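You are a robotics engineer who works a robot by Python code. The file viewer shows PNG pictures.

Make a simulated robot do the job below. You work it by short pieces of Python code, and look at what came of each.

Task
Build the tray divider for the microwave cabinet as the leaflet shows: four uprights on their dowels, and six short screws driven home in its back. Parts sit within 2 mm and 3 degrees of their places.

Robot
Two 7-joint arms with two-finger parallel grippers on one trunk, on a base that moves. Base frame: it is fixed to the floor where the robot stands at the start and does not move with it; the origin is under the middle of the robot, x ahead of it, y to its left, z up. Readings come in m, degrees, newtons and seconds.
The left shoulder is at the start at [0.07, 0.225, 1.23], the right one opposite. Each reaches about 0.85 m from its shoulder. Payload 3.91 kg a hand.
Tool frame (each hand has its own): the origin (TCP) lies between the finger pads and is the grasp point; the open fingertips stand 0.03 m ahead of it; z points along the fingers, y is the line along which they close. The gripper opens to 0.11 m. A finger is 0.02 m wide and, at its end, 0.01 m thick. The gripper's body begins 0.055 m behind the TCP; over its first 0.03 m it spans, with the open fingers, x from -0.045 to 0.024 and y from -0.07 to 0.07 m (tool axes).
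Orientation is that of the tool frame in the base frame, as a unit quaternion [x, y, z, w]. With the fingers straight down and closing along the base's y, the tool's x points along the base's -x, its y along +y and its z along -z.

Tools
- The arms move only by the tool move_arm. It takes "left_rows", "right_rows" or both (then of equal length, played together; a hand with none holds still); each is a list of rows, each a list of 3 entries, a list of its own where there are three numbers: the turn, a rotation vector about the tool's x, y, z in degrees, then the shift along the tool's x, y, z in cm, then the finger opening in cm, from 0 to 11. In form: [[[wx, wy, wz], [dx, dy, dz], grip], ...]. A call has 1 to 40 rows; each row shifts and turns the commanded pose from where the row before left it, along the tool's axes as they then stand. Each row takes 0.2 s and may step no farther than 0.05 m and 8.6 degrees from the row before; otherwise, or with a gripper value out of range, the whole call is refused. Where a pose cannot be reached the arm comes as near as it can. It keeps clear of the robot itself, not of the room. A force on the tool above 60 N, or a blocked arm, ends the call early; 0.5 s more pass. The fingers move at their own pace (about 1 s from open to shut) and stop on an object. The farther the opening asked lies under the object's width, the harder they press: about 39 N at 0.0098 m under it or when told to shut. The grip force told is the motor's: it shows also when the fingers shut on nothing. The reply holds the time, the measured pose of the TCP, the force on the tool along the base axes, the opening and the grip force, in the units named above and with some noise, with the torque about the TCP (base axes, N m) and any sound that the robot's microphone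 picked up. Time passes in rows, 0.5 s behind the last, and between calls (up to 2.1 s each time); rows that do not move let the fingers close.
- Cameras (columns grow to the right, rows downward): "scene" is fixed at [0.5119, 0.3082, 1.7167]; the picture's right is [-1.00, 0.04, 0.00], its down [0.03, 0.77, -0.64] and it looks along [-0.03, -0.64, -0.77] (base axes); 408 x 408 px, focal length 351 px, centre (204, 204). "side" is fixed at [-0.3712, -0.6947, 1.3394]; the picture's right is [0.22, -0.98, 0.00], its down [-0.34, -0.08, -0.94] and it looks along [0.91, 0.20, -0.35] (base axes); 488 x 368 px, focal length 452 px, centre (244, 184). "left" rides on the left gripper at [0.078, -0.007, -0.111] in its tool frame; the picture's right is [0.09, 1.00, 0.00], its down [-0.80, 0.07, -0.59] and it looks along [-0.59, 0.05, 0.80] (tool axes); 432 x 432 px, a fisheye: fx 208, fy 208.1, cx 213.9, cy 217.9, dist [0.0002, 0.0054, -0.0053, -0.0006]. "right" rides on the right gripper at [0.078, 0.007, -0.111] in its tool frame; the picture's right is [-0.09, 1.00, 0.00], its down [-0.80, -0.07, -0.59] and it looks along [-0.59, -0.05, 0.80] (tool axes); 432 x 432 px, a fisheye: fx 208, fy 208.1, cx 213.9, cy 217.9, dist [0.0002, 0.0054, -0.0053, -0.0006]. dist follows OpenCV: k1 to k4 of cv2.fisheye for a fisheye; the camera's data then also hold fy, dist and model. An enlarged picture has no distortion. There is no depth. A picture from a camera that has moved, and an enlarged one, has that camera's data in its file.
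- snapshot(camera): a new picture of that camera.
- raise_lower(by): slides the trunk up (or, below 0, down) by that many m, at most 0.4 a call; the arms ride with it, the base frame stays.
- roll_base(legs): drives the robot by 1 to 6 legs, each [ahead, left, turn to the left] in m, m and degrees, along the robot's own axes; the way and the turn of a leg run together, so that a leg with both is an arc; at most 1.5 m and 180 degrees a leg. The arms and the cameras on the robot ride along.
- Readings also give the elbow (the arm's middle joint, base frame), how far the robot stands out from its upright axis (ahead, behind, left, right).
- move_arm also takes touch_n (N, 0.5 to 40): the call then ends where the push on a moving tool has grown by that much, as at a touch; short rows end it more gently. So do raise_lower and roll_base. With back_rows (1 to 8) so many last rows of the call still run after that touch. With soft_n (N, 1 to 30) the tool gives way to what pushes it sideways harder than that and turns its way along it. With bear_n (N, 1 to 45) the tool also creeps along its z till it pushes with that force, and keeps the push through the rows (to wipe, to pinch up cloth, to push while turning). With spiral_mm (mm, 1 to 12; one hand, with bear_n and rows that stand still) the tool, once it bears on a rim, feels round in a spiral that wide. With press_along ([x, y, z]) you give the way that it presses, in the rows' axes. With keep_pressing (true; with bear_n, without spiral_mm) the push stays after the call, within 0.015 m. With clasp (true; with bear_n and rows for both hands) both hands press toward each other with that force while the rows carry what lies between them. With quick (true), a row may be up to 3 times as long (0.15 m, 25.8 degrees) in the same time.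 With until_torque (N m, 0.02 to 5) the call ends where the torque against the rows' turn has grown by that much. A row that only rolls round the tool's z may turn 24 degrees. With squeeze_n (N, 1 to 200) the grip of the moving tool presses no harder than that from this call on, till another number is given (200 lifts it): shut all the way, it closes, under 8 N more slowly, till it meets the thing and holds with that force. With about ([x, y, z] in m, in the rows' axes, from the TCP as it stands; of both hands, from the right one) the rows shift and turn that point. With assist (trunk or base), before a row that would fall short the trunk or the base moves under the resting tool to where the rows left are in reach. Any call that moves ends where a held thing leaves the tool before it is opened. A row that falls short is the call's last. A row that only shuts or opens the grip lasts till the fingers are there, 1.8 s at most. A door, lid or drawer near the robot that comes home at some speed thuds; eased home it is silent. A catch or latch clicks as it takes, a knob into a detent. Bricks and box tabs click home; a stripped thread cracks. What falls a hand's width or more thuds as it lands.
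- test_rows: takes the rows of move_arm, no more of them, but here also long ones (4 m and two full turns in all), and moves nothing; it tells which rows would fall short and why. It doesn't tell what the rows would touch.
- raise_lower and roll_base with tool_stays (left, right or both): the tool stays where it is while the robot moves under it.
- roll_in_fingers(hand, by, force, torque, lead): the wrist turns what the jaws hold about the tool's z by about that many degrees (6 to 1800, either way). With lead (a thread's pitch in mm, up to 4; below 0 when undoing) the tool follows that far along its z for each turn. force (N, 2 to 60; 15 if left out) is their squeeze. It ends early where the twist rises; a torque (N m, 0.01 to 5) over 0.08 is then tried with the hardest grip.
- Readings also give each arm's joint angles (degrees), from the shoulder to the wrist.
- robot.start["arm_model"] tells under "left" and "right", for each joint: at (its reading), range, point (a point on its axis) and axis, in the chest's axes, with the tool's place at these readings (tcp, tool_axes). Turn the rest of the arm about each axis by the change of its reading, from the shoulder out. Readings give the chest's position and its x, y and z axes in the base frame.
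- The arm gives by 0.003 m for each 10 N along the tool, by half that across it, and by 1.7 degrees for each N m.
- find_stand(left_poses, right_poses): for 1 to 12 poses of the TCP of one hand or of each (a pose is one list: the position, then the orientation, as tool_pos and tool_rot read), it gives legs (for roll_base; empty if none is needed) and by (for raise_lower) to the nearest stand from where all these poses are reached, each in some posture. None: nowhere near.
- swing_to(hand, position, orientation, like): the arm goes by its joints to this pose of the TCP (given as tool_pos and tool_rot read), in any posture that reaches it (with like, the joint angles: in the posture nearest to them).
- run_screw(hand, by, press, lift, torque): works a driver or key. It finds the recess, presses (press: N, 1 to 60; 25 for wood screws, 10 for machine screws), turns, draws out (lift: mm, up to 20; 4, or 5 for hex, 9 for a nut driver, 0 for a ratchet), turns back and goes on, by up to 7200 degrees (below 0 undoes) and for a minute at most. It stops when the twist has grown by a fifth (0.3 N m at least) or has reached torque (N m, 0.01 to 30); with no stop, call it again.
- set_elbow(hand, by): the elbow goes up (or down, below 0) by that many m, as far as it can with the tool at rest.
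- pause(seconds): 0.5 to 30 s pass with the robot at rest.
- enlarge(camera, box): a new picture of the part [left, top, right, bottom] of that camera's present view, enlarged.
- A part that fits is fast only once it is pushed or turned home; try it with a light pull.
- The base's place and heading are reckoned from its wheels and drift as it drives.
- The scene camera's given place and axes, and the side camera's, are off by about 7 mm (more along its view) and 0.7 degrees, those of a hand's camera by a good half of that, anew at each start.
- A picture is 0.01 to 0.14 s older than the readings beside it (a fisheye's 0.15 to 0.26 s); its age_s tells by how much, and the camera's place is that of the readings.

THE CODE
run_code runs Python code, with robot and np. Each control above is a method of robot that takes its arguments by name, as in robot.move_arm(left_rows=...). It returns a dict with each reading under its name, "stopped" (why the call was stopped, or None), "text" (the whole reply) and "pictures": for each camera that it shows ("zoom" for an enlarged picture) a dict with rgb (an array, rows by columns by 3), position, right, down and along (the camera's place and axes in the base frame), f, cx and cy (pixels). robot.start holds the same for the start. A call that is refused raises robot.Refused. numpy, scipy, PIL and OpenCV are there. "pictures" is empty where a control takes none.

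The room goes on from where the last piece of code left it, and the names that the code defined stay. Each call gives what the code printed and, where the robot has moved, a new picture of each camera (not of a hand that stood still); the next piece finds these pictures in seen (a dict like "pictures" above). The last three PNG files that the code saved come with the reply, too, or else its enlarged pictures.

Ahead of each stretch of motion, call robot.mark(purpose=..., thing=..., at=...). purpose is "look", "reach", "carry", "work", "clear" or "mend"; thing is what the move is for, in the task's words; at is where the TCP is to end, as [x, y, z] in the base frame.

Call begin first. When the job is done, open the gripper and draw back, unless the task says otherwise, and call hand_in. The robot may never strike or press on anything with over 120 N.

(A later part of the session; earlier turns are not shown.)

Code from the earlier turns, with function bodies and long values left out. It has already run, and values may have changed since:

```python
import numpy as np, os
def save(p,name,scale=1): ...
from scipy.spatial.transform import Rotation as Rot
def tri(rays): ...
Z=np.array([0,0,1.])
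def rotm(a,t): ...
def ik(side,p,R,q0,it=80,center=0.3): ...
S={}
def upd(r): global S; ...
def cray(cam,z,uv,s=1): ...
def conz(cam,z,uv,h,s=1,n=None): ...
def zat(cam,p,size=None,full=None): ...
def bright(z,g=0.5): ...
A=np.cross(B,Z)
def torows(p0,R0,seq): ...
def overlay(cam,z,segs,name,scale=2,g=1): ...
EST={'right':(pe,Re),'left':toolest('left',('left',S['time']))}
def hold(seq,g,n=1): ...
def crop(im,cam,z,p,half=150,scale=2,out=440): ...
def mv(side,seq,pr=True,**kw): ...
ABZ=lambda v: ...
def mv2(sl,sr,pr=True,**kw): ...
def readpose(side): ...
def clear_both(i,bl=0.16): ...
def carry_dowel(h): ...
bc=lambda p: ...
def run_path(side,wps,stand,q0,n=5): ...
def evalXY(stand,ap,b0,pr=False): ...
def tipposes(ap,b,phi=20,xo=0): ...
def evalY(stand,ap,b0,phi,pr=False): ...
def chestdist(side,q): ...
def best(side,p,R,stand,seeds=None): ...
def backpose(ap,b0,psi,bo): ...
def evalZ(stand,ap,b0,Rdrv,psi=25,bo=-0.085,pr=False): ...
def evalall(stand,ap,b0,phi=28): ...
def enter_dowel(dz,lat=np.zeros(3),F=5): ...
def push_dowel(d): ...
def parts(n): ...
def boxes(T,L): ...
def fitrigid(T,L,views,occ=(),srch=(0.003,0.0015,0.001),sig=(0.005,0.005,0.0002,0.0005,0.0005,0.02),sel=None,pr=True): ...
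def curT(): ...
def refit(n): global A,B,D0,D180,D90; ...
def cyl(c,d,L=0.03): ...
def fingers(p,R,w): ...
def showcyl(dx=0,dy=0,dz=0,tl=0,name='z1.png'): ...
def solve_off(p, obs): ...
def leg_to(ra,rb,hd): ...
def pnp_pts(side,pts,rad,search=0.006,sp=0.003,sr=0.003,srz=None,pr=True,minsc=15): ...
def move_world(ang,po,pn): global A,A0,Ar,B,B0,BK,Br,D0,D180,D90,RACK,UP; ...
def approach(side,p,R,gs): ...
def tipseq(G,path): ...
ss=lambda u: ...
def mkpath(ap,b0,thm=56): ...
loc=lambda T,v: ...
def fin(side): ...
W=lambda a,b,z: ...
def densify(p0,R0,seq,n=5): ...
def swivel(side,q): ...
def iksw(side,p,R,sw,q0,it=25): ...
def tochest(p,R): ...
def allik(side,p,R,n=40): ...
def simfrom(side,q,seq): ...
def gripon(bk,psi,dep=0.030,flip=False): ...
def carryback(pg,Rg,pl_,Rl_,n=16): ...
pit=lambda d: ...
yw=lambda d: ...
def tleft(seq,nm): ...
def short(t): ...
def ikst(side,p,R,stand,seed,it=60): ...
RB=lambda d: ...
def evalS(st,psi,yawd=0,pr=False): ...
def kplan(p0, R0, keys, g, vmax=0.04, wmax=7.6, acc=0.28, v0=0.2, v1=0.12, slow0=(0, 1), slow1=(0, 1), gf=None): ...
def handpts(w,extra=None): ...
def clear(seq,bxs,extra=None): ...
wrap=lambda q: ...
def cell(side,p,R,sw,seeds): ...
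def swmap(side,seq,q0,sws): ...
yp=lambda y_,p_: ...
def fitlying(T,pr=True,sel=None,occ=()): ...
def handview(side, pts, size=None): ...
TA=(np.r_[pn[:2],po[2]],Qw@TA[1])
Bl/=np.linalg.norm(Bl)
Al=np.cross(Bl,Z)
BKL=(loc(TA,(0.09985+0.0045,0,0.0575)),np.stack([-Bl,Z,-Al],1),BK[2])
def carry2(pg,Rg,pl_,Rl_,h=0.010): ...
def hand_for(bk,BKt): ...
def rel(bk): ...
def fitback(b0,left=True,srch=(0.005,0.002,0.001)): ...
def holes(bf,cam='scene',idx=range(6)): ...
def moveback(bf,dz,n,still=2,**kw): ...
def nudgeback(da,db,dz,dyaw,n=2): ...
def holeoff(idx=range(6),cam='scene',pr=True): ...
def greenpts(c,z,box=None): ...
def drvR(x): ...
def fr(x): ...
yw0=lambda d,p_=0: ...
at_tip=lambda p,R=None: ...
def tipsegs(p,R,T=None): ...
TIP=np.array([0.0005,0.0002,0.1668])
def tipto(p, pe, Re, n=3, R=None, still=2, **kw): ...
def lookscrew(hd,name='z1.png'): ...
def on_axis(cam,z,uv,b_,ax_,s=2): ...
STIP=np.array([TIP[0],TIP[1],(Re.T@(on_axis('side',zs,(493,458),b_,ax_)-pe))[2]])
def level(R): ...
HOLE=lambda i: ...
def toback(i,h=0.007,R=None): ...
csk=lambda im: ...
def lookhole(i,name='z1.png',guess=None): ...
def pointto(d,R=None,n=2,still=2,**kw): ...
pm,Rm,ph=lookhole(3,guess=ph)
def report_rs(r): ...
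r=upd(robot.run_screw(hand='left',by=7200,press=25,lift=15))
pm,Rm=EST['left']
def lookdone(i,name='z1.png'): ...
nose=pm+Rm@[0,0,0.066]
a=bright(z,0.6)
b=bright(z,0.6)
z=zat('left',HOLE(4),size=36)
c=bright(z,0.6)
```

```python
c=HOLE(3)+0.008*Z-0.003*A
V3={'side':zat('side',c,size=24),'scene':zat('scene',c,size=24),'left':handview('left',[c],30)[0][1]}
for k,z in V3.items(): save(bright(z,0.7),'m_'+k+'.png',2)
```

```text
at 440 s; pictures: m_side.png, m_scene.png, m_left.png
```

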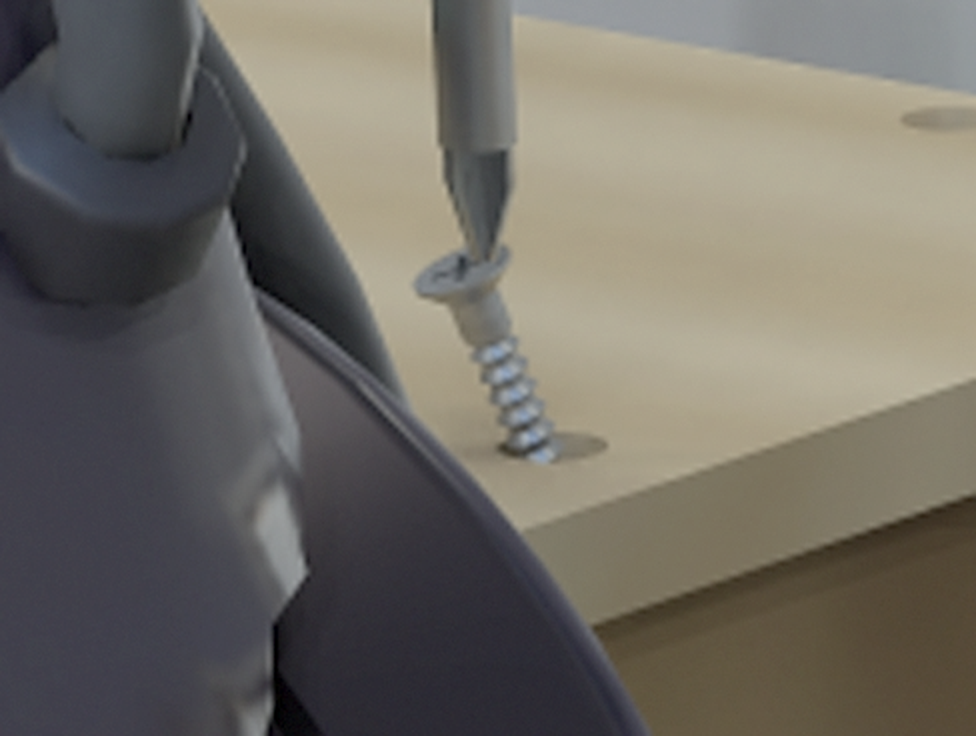

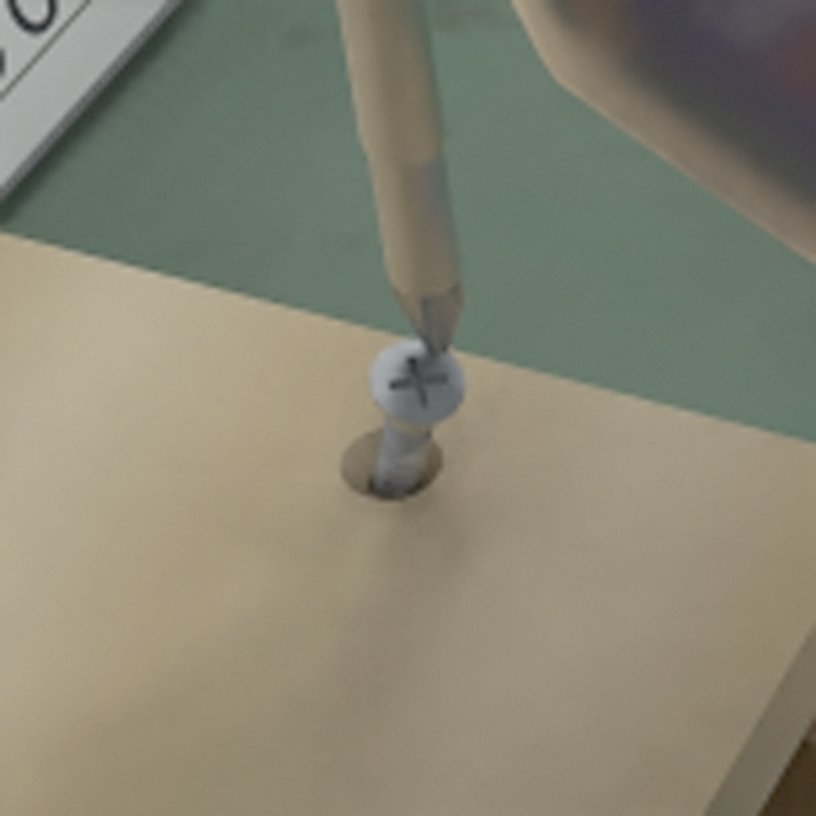

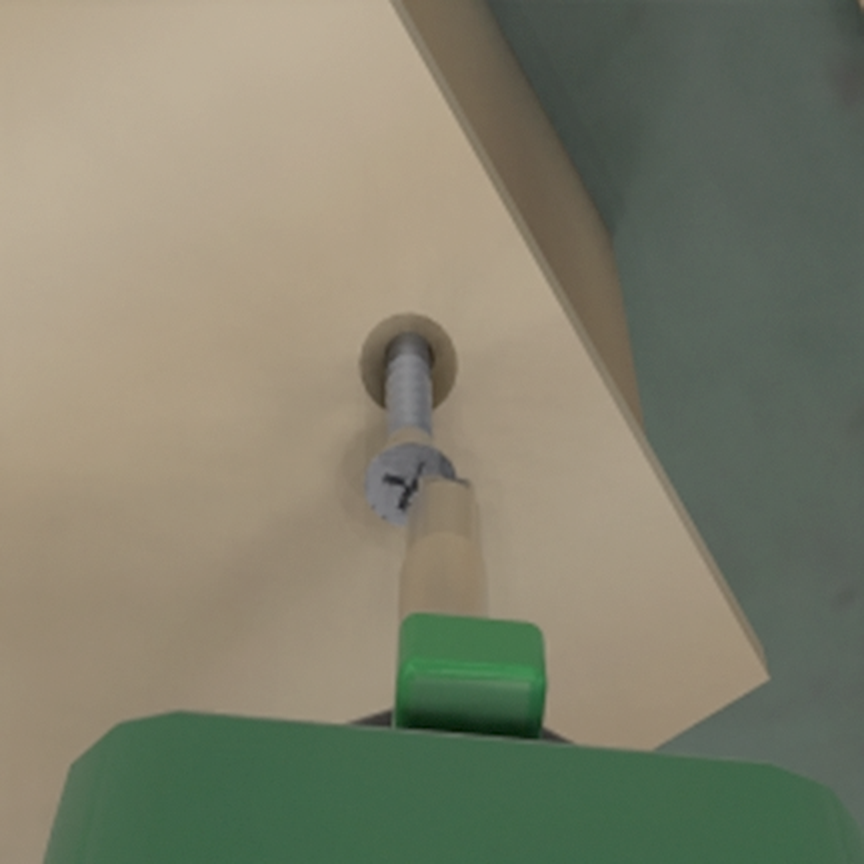

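```python
def rel3(picks,ref):
    # triangulate relative to a reference point picked in the same pictures
    rays=[]
    for cam,uv in picks.items():
        z=V3[cam];o,d=cray(cam,z,uv,s=2);o0,d0=cray(cam,z,ref[cam],s=2);off=(HC-o0)-d0*((HC-o0)@d0);rays.append((o+off,d))
    return rays
ref={'side':(554,446),'scene':(391.5,464),'left':(408.5,362)}
HC,e=tri([cray(k,V3[k],ref[k],s=2) for k in('side','scene')]);print('hole',ABZ(HC-HOLE(3)),e);HC=conz('scene',V3['scene'],ref['scene'],HOLE(3)[2],s=2);print(ABZ(HC-HOLE(3)))
hd,e=tri(rel3({'side':(462,271),'scene':(418,381),'left':(411,484)},ref));print('head',ABZ(hd-HC),e)
tp,e=tri(rel3({'side':(483,260),'scene':(438,356)},ref));print('bit tip',ABZ(tp-HC),e,'by reading',ABZ(pm+Rm@TIP-HC))
ns=[np.cross(d,hd-o) for o,d in rel3({'side':(537,448),'scene':(397,478),'left':(408.5,372)},ref)];ns=[n/np.linalg.norm(n) for n in ns]
ax=np.linalg.svd(np.array(ns))[2][2];ax*=-np.sign(ax[2]);print('axis',ABZ(ax)/1000,'lean',np.degrees(np.arccos(-ax[2])),'point',ABZ(hd+0.025*ax-HC))
Tn=fitlying(TA,occ=[BKL],sel=lambda j,q,i,cam:q[0]<0.9);print('divider',ABZ(Tn[0]-TA[0]),np.degrees(Rot.from_matrix(Tn[1]@TA[1].T).as_rotvec()).round(2))
```

```text
hole [ 1.51 -1.5   0.1 ] [np.float64(0.2), np.float64(0.2)]
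[ 1.39 -1.42  0.  ]
head [-5.72  2.98 14.33] [np.float64(0.3), np.float64(0.1), np.float64(0.2)]
bit tip [-6.51  0.63 15.57] [np.float64(0.1), np.float64(0.1)] by reading [-7.23 -0.4  15.67]
axis [ 0.3067 -0.1491 -0.94  ] lean 19.93949885074641 point [ 1.95 -0.74 -9.18]
rigid n [63, 69, 59, 23, 11, 8, 1, 23, 84, 52, 53] med 0.12 d [ 0.07  0.13 -0.1 ] [-0.02  0.13 -0.11] sd [0.05 0.04 0.03] [0.02 0.03 0.02]
divider [0.1  0.13 0.07] [ 0.15  0.08 -0.02]
at 440 s; pictures: 1732_zoom.png, 1733_zoom.png, 1734_zoom.png
```

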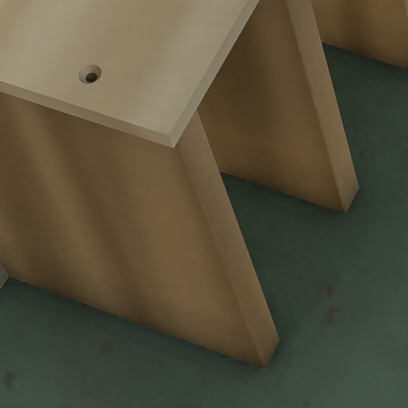

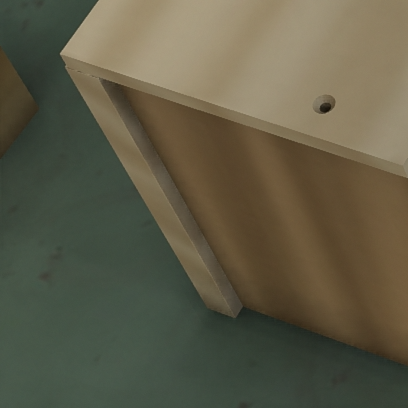

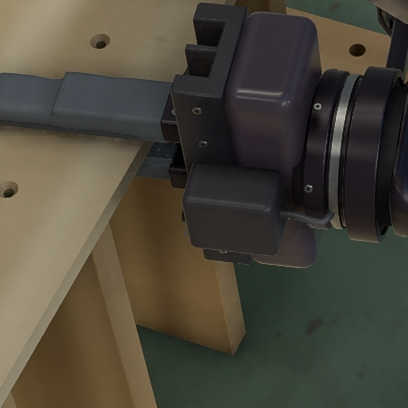

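```python
robot.mark(purpose='mend',thing='the back and the leaning first screw',at=EST['right'][0].tolist())
p0,R0=EST['right'];pl0,Rl0=EST['left']
sr=hold([(p0+0.0015*Z,R0,0),(p0+0.0028*Z,R0,0)],0,2);sl=hold([(pl0+0.0015*Z,Rl0,0),(pl0+0.003*Z,Rl0,0)],0,2)
r=mv2(sl,sr);EST['right']=sr[-1][:2];EST['left']=sl[-1][:2];r=upd(robot.pause(seconds=0.6));print(r['right_wrist_force'],r['right_moment'])
s=holeoff(idx=(0,1,2,4,5));lookdone(3)
```

```text
left t 441.8 |  | [0.6233, -0.3381, 1.2455] F [-0.6, -0.4, -3.1] M [-0.01, -0.01, -0.01] w 0.0417 38.6 q [ 128   14 -110  110  -67   30  -23] off [ 0.2 -0.3  1.4] [-0.    0.07  0.03]
right t 441.8 |  | [0.6726, -0.2257, 1.0554] F [-0.8, 0.0, 0.9] M [-0.09, -0.39, -0.23] w 0.0087 39.0 q [ 10   7 -91  86  70  -6 -77] off [0.3 0.4 2.2] [-0.06 -0.14 -0.24]
[0.2, -0.9, 3.3] [0.06, 0.26, -0.03]
0 [-0.67  0.54] 1 [0.23 0.46] 2 [1.05 0.47] 4 [-0.27  1.44] 5 [1.46 1.31] | ahead 0.61 left 0.78 mm, yaw 0.58 deg
at 442 s; pictures: scene, left, side, z1.png
```

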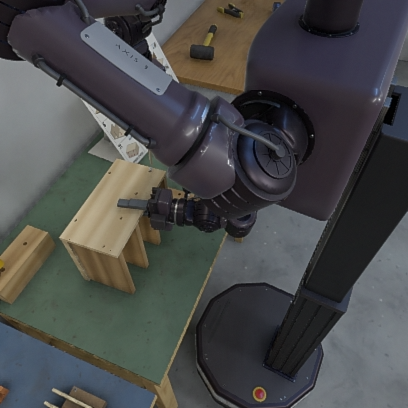

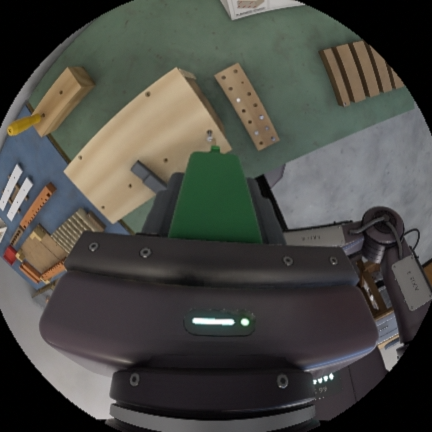

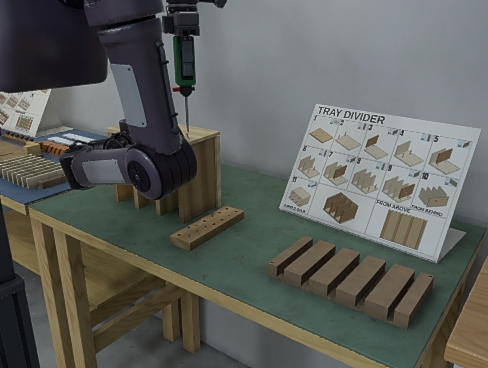

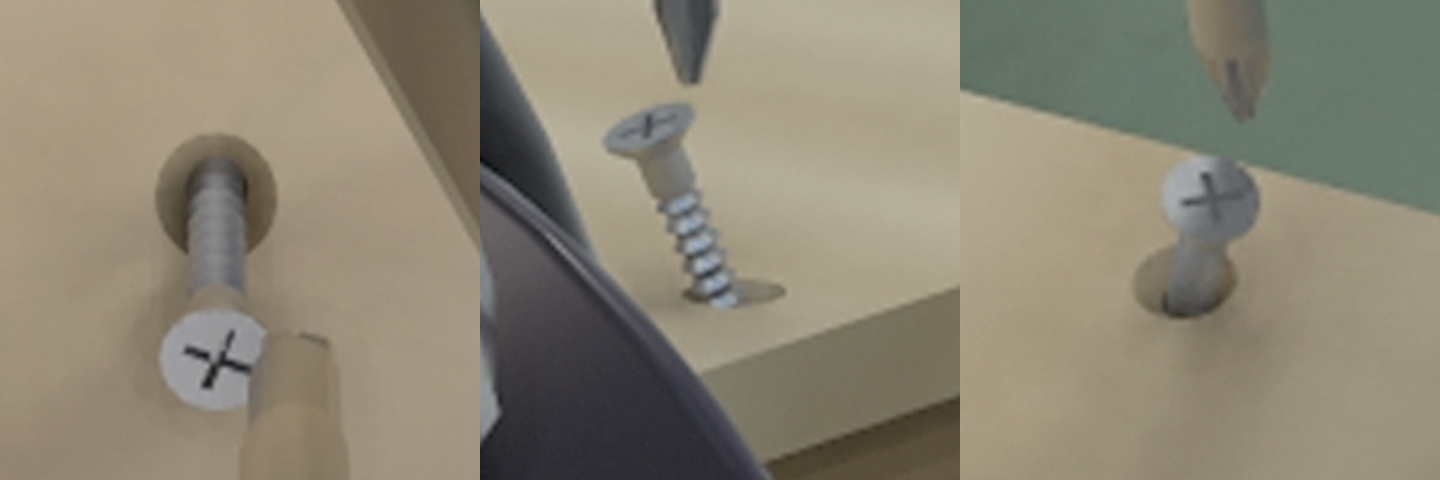

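```python
nudgeback(-0.6,-0.8,1.0,-1.0,n=3)
s=holeoff(idx=(0,1,2,4,5))
```

```text
t 443.5 |  | [0.6715, -0.2258, 1.0555] F [0.2, -1.4, -1.6] M [0.03, 0.06, -0.01] w 0.0087 38.8 q [ 10   6 -91  86  71  -6 -78] off [-0.1  0.2  1.3] [-0.02  0.32 -0.27]
[-0.1, -0.9, -2.2] [0.03, 0.12, -0.03]
0 [ 0.42 -0.18] 1 [ 0.1  -0.32] 2 [-0.32 -0.48] 4 [ 0.02 -0.47] 5 [-0.63 -0.78] | ahead -0.18 left -0.42 mm, yaw -0.24 deg
at 444 s; pictures: scene, side, 1755_zoom.png, 1756_zoom.png, 1757_zoom.png
```

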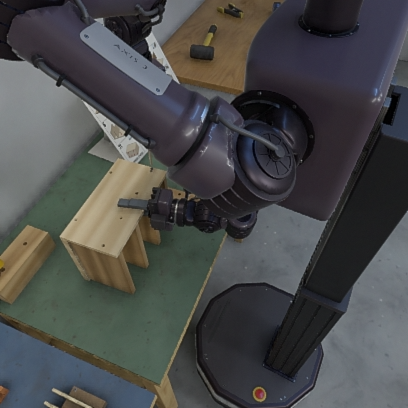

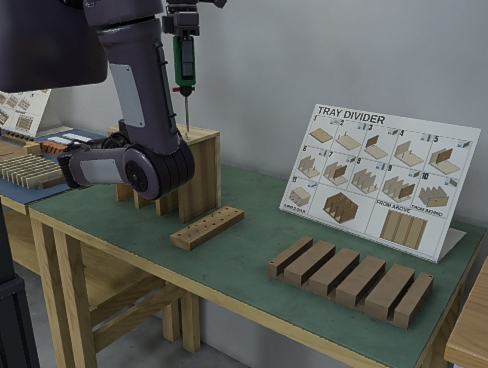

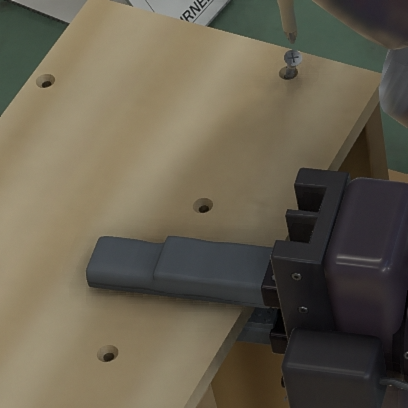

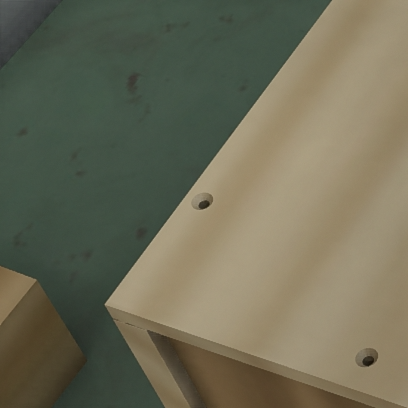

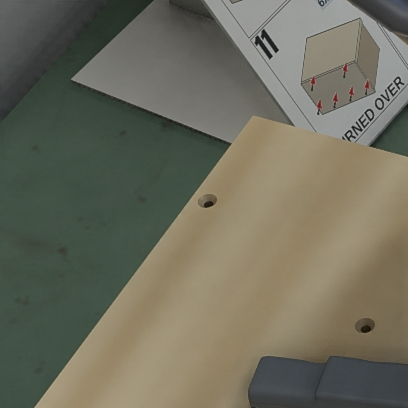

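```python
p0,R0=EST['right'];Q=rotm(Z,np.radians(0.2));p1=BKL[0]+(0.4*Al+0.5*Bl)/1000+Q@(p0-BKL[0])
seq=[(p1,Q@R0,0),(p1,Q@R0,0)]+[(p1-d*Z,Q@R0,0) for d in(0.0015,0.004,0.007)]
r=mv('right',hold(seq,0,2));EST['right']=seq[-1][:2];r=upd(robot.pause(seconds=0.6));print(r['right_wrist_force'],r['right_moment'])
s=holeoff(idx=(0,1,2,4,5))
c=HOLE(3)+0.008*Z-0.003*A
V3={'side':zat('side',c,size=24),'scene':zat('scene',c,size=24),'left':handview('left',[c],30)[0][1]}
for k,z in V3.items(): save(bright(z,0.7),'m_'+k+'.png',2)
```

```text
t 445.8 |  | [0.671, -0.2263, 1.0551] F [-3.8, -1.2, 18.7] M [-0.25, 0.97, 0.59] w 0.0087 38.9 q [ 10   6 -90  86  70  -6 -77] off [-1.2 -0.4  7.9] [ 0.1  -0.21 -0.3 ]
[-1.0, 0.4, 11.3] [-0.26, -0.97, -0.45]
0 [0.44 0.72] 1 [0.15 0.66] 2 [-0.08  0.68] 4 [0.28 0.27] 5 [-0.23  0.13] | ahead 0.02 left 0.52 mm, yaw -0.21 deg
at 447 s; pictures: scene, side, m_side.png, m_scene.png, m_left.png
```

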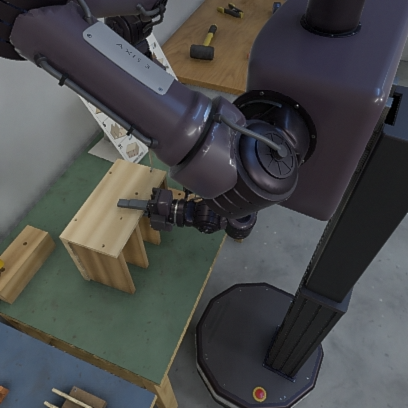

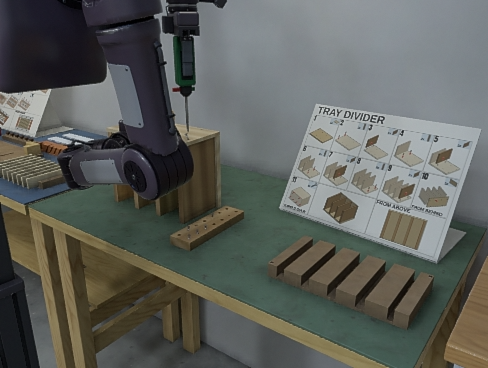

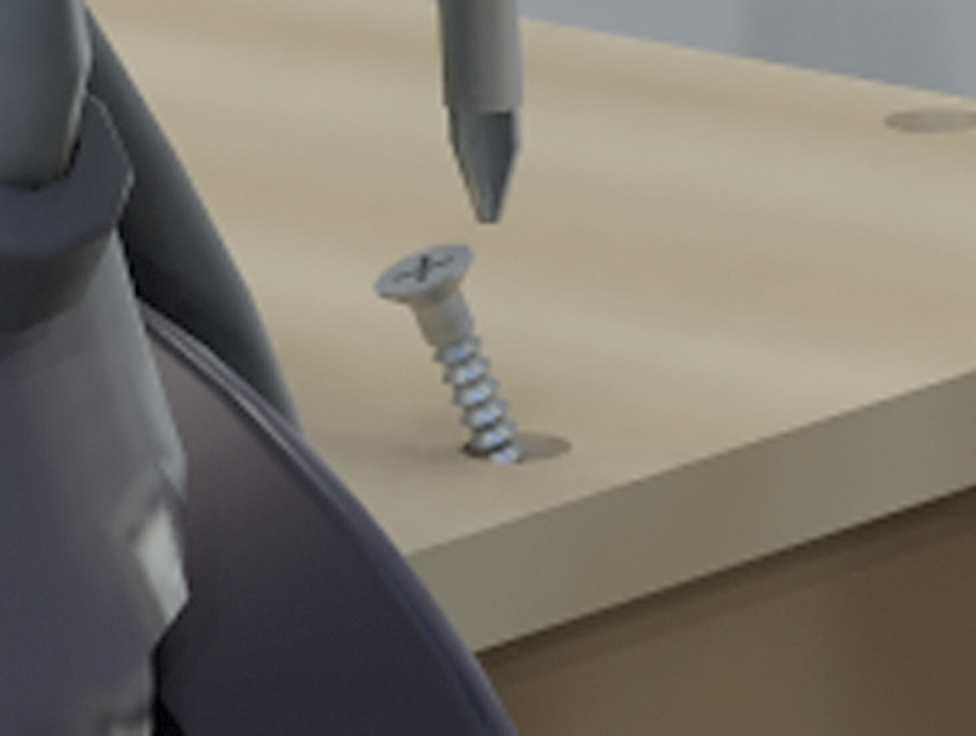

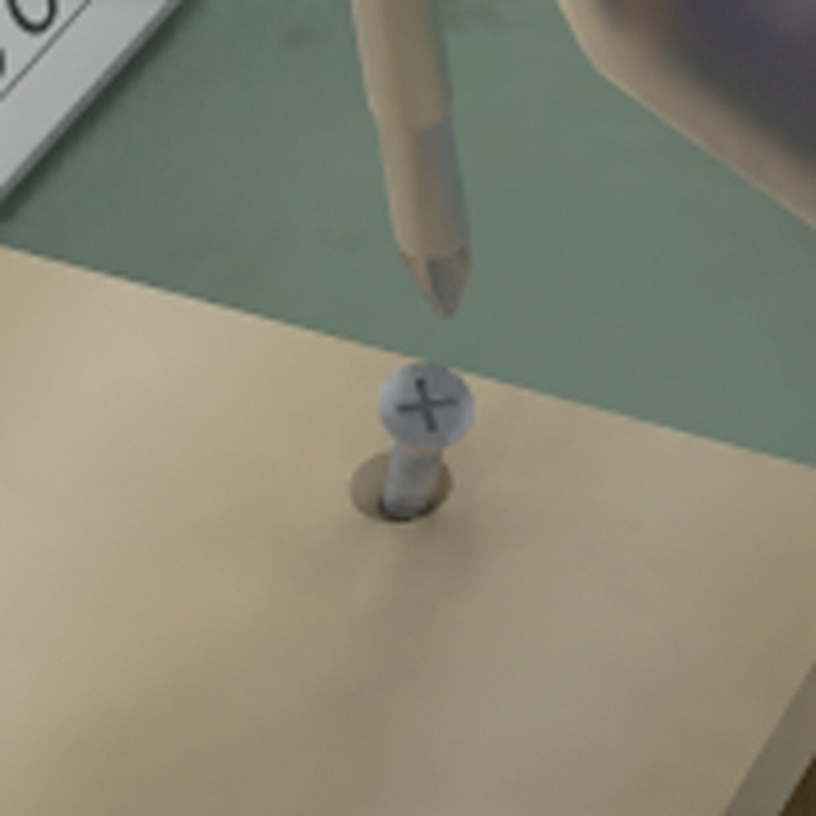

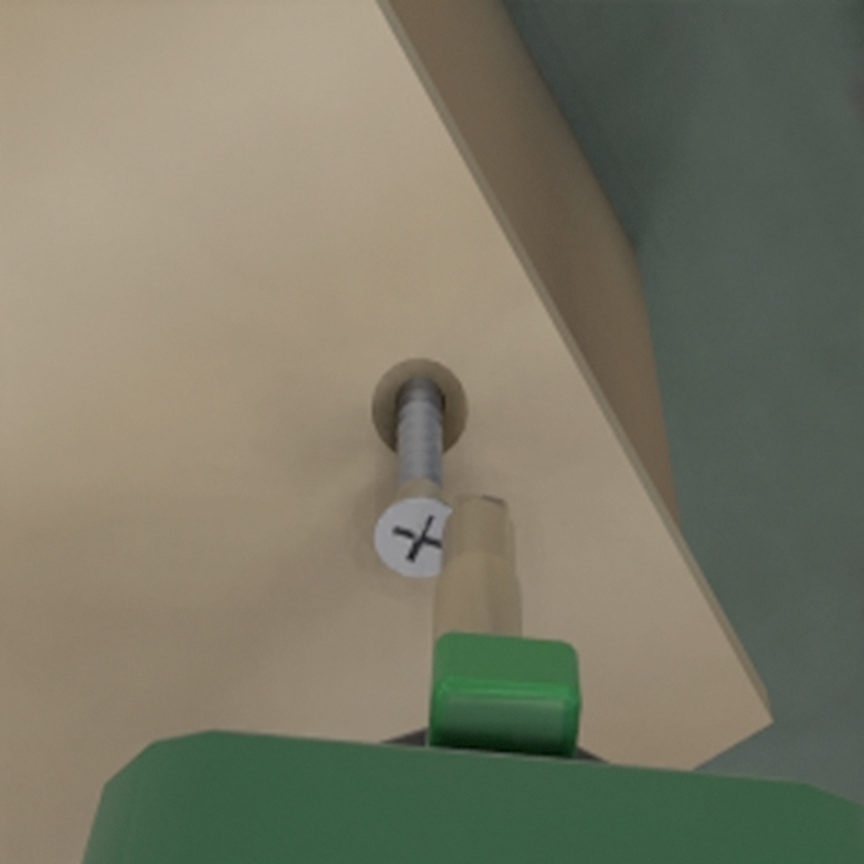

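```python
ref={'side':(517,447),'scene':(400.5,486),'left':(419.5,407)}
HC=conz('scene',V3['scene'],ref['scene'],HOLE(3)[2],s=2);print('hole',ABZ(HC-HOLE(3)))
hd,e=tri(rel3({'side':(424,269),'scene':(427,405),'left':(419,537)},ref));print('head',ABZ(hd-HC),e)
pm,Rm=readpose('left')
tp,e=tri(rel3({'side':(488,221),'scene':(447,315)},ref));print('bit tip',ABZ(tp-HC),e,'by reading',ABZ(pm+Rm@TIP-HC))
ns=[np.cross(d,hd-o) for o,d in rel3({'side':(500,448),'scene':(406,500),'left':(419.5,417)},ref)];ns=[n/np.linalg.norm(n) for n in ns]
ax=np.linalg.svd(np.array(ns))[2][2];ax*=-np.sign(ax[2]);print('axis',ABZ(ax)/1000,'lean',np.degrees(np.arccos(-ax[2])),'point',ABZ(hd+0.025*ax-HC))
p0,R0=EST['left']
for fr_ in(0.5,1.0):
    rv=np.cross(R0[:,2],ax);rv*=np.arcsin(np.linalg.norm(rv))/np.linalg.norm(rv)*fr_;R=Rot.from_rotvec(rv).as_matrix()@R0
    print(fr_,short(robot.test_rows(left_rows=torows(p0,R0,[(hd-0.004*R[:,2]-R@TIP,R,0)]))),ik('left',*tochest(hd-R@TIP,R),S['left_joint angles'],it=20,center=0.05)[0].round())
```

```text
hole [-0.4   0.59  0.  ]
head [-5.94  3.31 14.59] [np.float64(0.1), np.float64(0.0), np.float64(0.1)]
bit tip [-5.33 -2.81 18.97] [np.float64(0.1), np.float64(0.1)] by reading [-6.31 -3.39 19.74]
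axis [ 0.3147 -0.1667 -0.9345] lean 20.86131204818721 point [ 1.93 -0.86 -8.77]
0.5 ok [ 129.   20. -109.  125.  -64.   17.  -14.]
1.0 ok [ 130.   23. -108.  138.  -63.    3.   -4.]
at 447 s; pictures: scene, side
```

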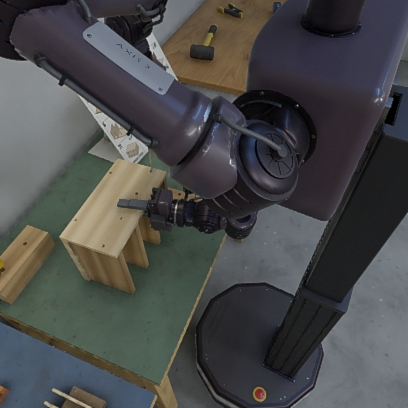

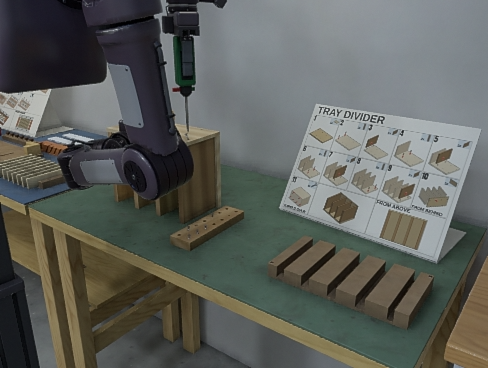

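```python
def shift(d,n=2,still=2,**kw):
    p0,R0=EST['left'];seq=[(p0+d*t,R0,0) for t in (np.arange(1,n+1)/n)]
    r=mv('left',hold(seq,0,still),**kw)
    if r['stopped'] is None: EST['left']=seq[-1][:2]
    return r
def views3(c):
    global V3
    V3={'side':zat('side',c,size=24),'scene':zat('scene',c,size=24),'left':handview('left',[c],30)[0][1]}
    for k,z in V3.items(): save(bright(z,0.7),'m_'+k+'.png',2)
CV=HOLE(3)+0.008*Z-0.003*A
r=shift(hd+0.002*Z-tp,n=3);r=upd(robot.pause(seconds=0.6));print(r['right_wrist_force'],r['right_moment']);views3(CV)
```

```text
t 448.5 |  | [0.625, -0.3315, 1.2411] F [-0.2, 0.3, -4.3] M [-0.04, 0.05, 0.01] w 0.0417 39.1 q [ 127   14 -111  111  -67   30  -23] off [ 0.   0.4 -0.6] [-0.    0.07  0.03]
[0.4, -2.3, 16.0] [0.22, 0.68, 0.23]
at 450 s; pictures: scene, left, side, m_side.png, m_scene.png, m_left.png
```

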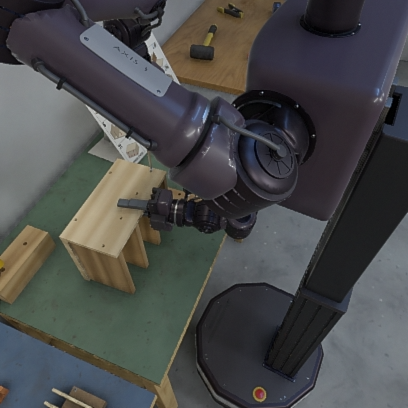

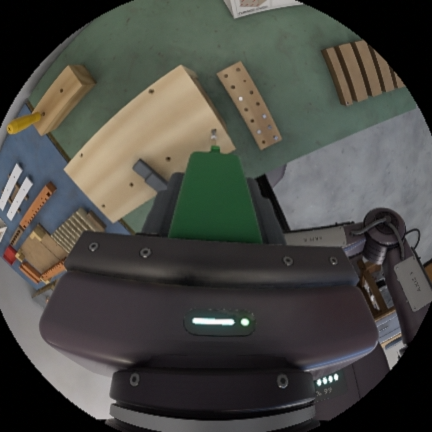

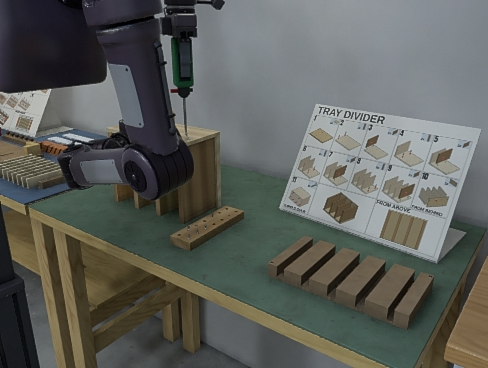

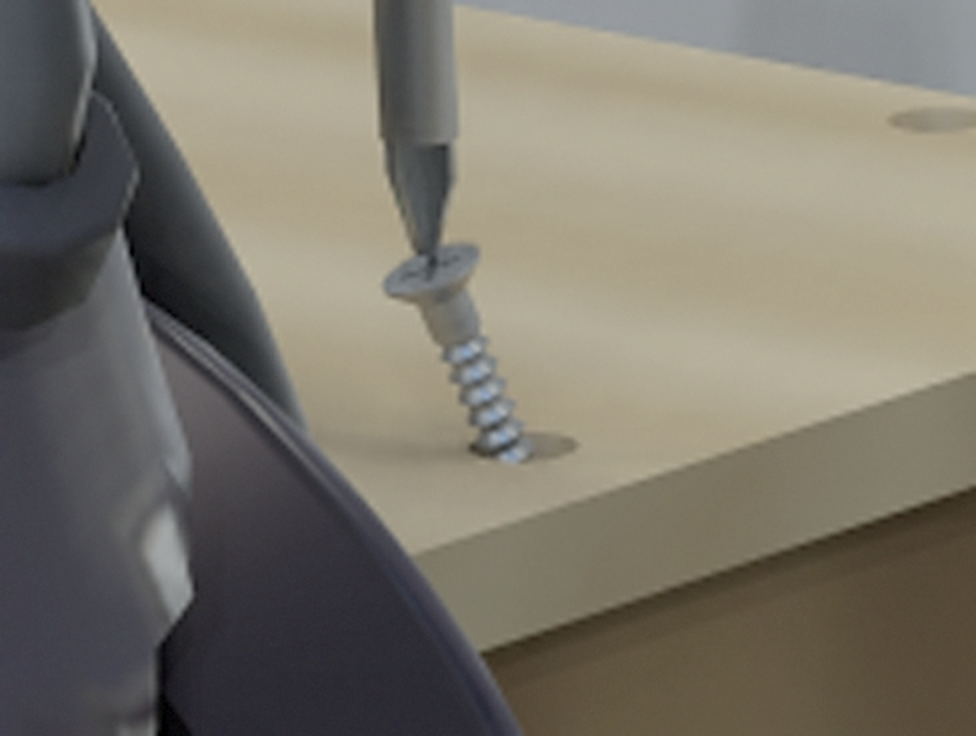

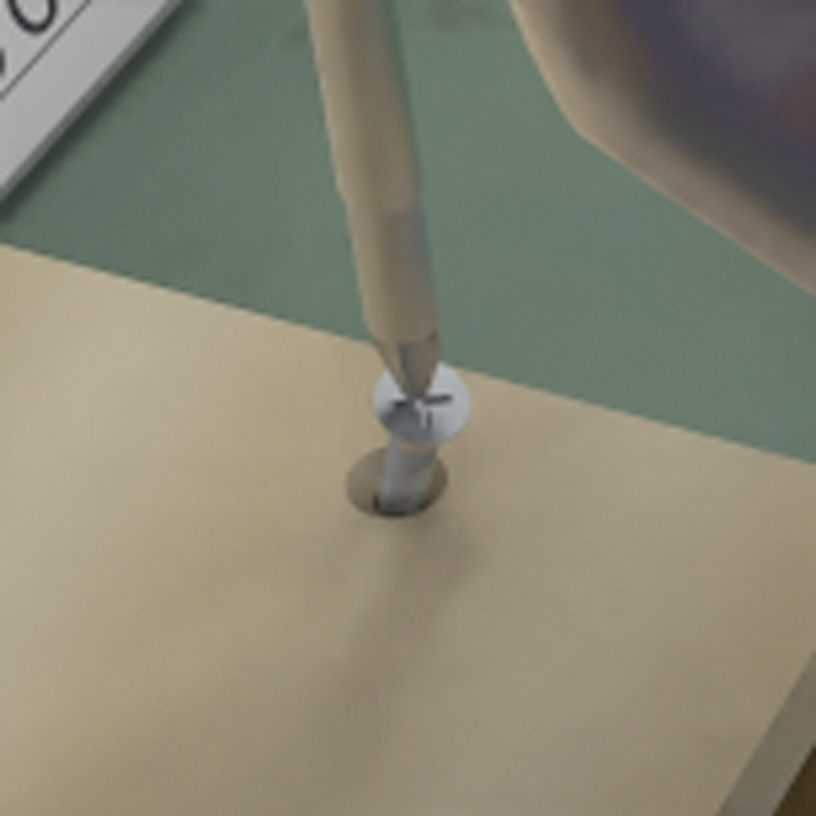

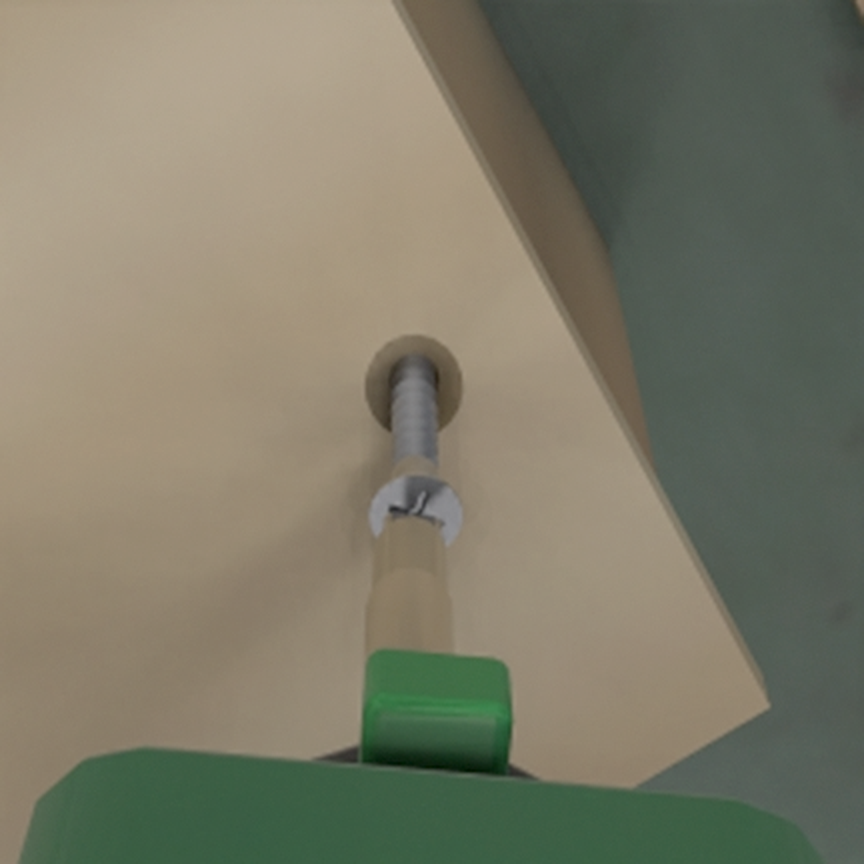

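```python
s=holeoff(idx=(0,1,2,4,5));print(S['right_tool_pos'],EST['right'][0],ABZ(readpose('right')[0]-EST['right'][0]))
```

```text
0 [0.53 0.42] 1 [0.41 0.38] 2 [0.27 0.35] 4 [0.4  0.18] 5 [0.24 0.02] | ahead 0.33 left 0.28 mm, yaw -0.10 deg
[0.6713, -0.2268, 1.0551] [ 0.6722 -0.2259  1.0472] [ 0.17 -1.07  7.81]
at 450 s; pictures: 1792_zoom.png, 1793_zoom.png, 1794_zoom.png
```

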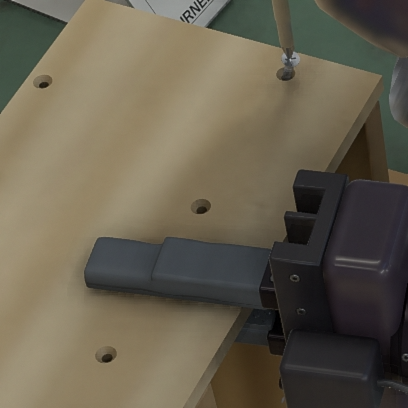

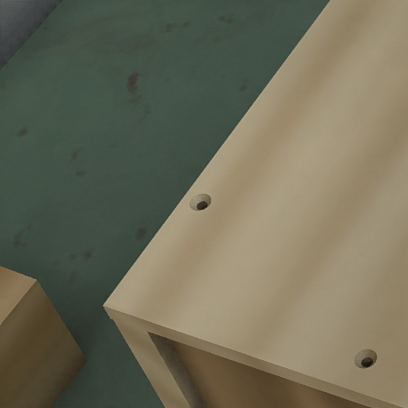

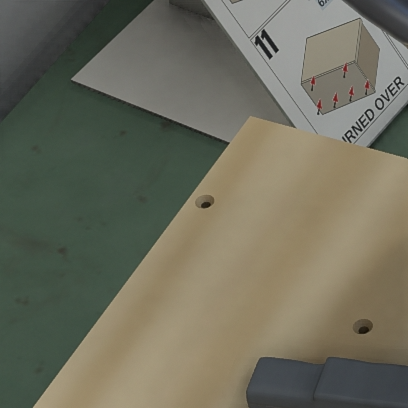

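```python
p0,R0=EST['right'];RGRIP=1.3
robot.mark(purpose='work',thing='the back, held down with one pad',at=(p0+0.005*Z).tolist())
seq=[(p0,R0,RGRIP),(p0-0.001*Z,R0,RGRIP)]
r=mv('right',hold(seq,RGRIP,2));EST['right']=seq[-1][:2];print(r.get('right_mean force'))
s=holeoff(idx=(0,1,2,4,5))
r=upd(robot.pause(seconds=1.0));print(r['right_wrist_force'],r['right_moment'])
s=holeoff(idx=(0,1,2,4,5));views3(CV)
```

```text
t 451.5 |  | [0.673, -0.2259, 1.0519] F [1.1, -1.8, 11.5] M [-0.08, 0.19, 0.05] w 0.0141 5.2 q [  9   6 -90  85  70  -5 -77] off [ 0.8 -0.   5.7] [-0.01 -0.2  -0.41]
[0.79, -1.13, 10.07]
0 [0.73 1.22] 1 [0.7  1.14] 2 [0.67 1.11] 4 [0.66 1.04] 5 [0.55 0.94] | ahead 0.64 left 1.10 mm, yaw -0.06 deg
[-0.6, -1.9, 9.8] [-0.02, 0.18, 0.05]
0 [0.77 1.26] 1 [0.67 1.18] 2 [0.64 1.15] 4 [0.56 1.02] 5 [0.5  0.96] | ahead 0.60 left 1.12 mm, yaw -0.07 deg
at 453 s; pictures: scene, right, side, m_side.png, m_scene.png, m_left.png
```

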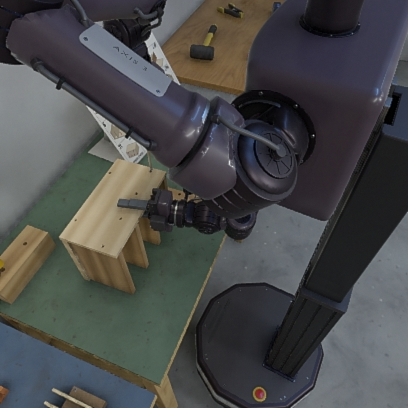

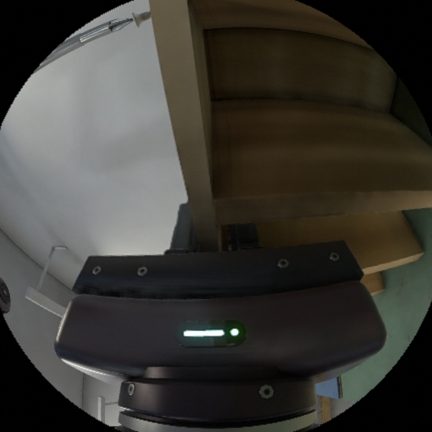

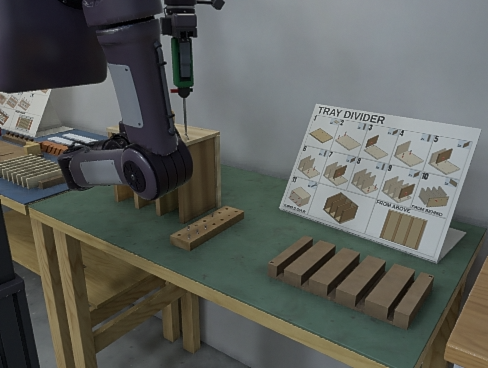

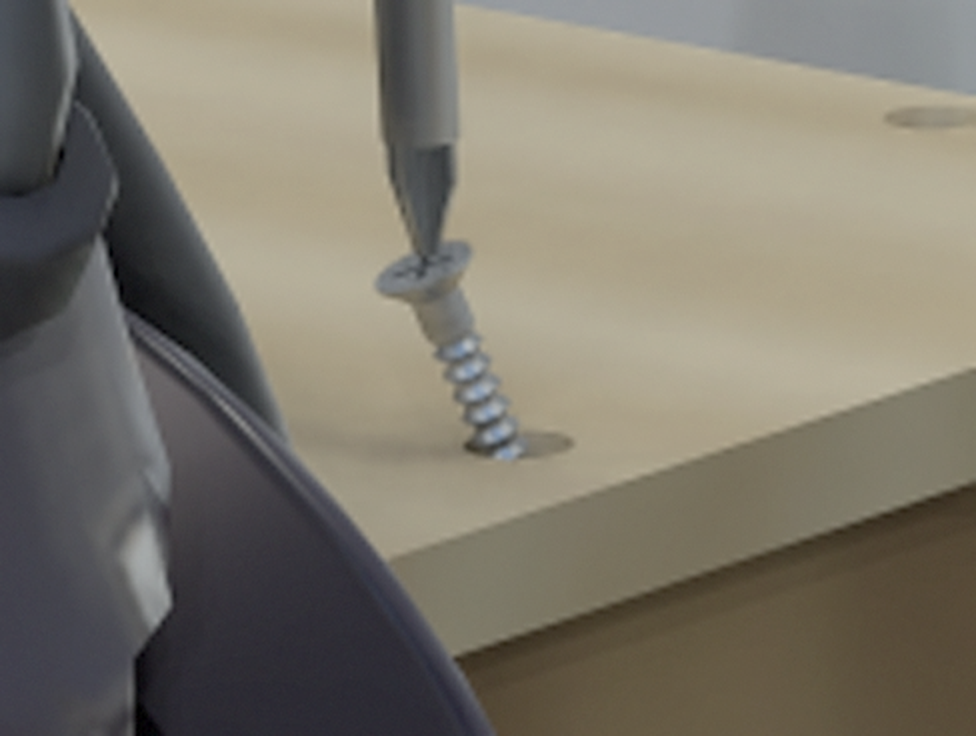

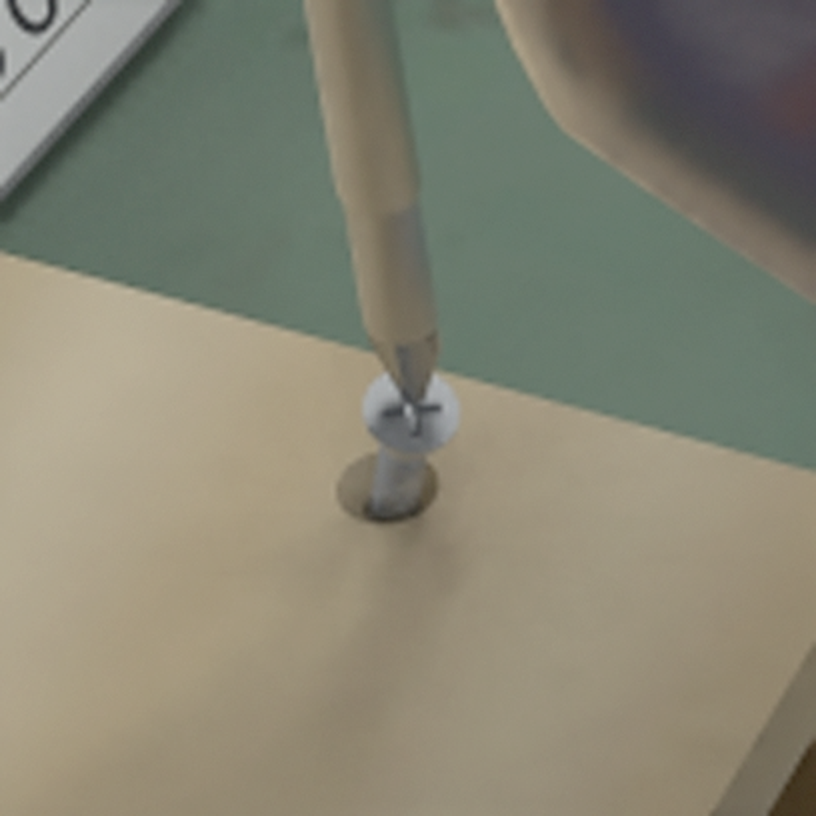

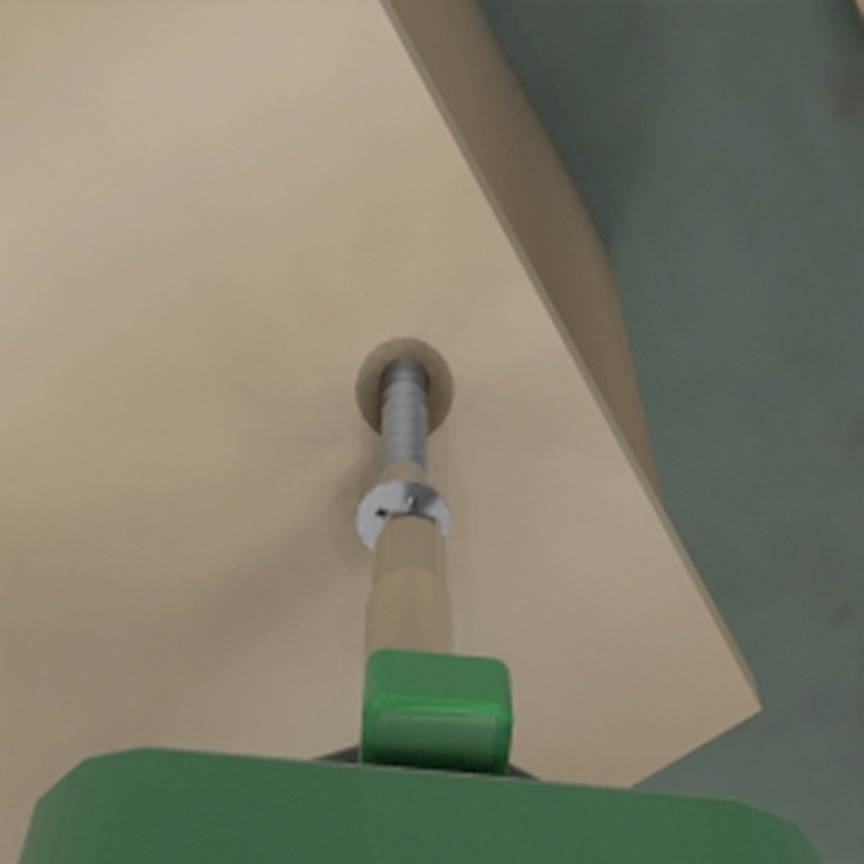

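```python
def dragback(da,db,dz=0,dyaw=0,n=2):
    p0,R0=EST['right'];seq=[]
    for t in np.arange(1,n+1)/n:
        Q=rotm(Z,np.radians(dyaw*t));seq.append((BKL[0]+(da*Al+db*Bl+dz*Z)*t/1000+Q@(p0-BKL[0]),Q@R0,RGRIP))
    r=mv('right',hold(seq,RGRIP,2));EST['right']=seq[-1][:2];r=upd(robot.pause(seconds=0.5));print(r['right_wrist_force'],r['right_moment'])
dragback(-0.9,-1.6)
s=holeoff(idx=(0,1,2,4,5));views3(CV)
```

```text
t 453.4 |  | [0.673, -0.2258, 1.0519] F [2.8, -0.2, 11.5] M [-0.05, 0.23, 0.08] w 0.0141 5.4 q [  9   6 -90  85  70  -5 -77] off [2.3 1.2 5.7] [ 0.1  -0.21 -0.3 ]
[0.2, -0.8, 10.3] [-0.08, 0.19, 0.1]
0 [0.64 1.24] 1 [0.64 1.18] 2 [0.59 1.14] 4 [0.55 1.1 ] 5 [0.49 0.98] | ahead 0.56 left 1.13 mm, yaw -0.05 deg
at 454 s; pictures: scene, side, m_side.png, m_scene.png, m_left.png
```

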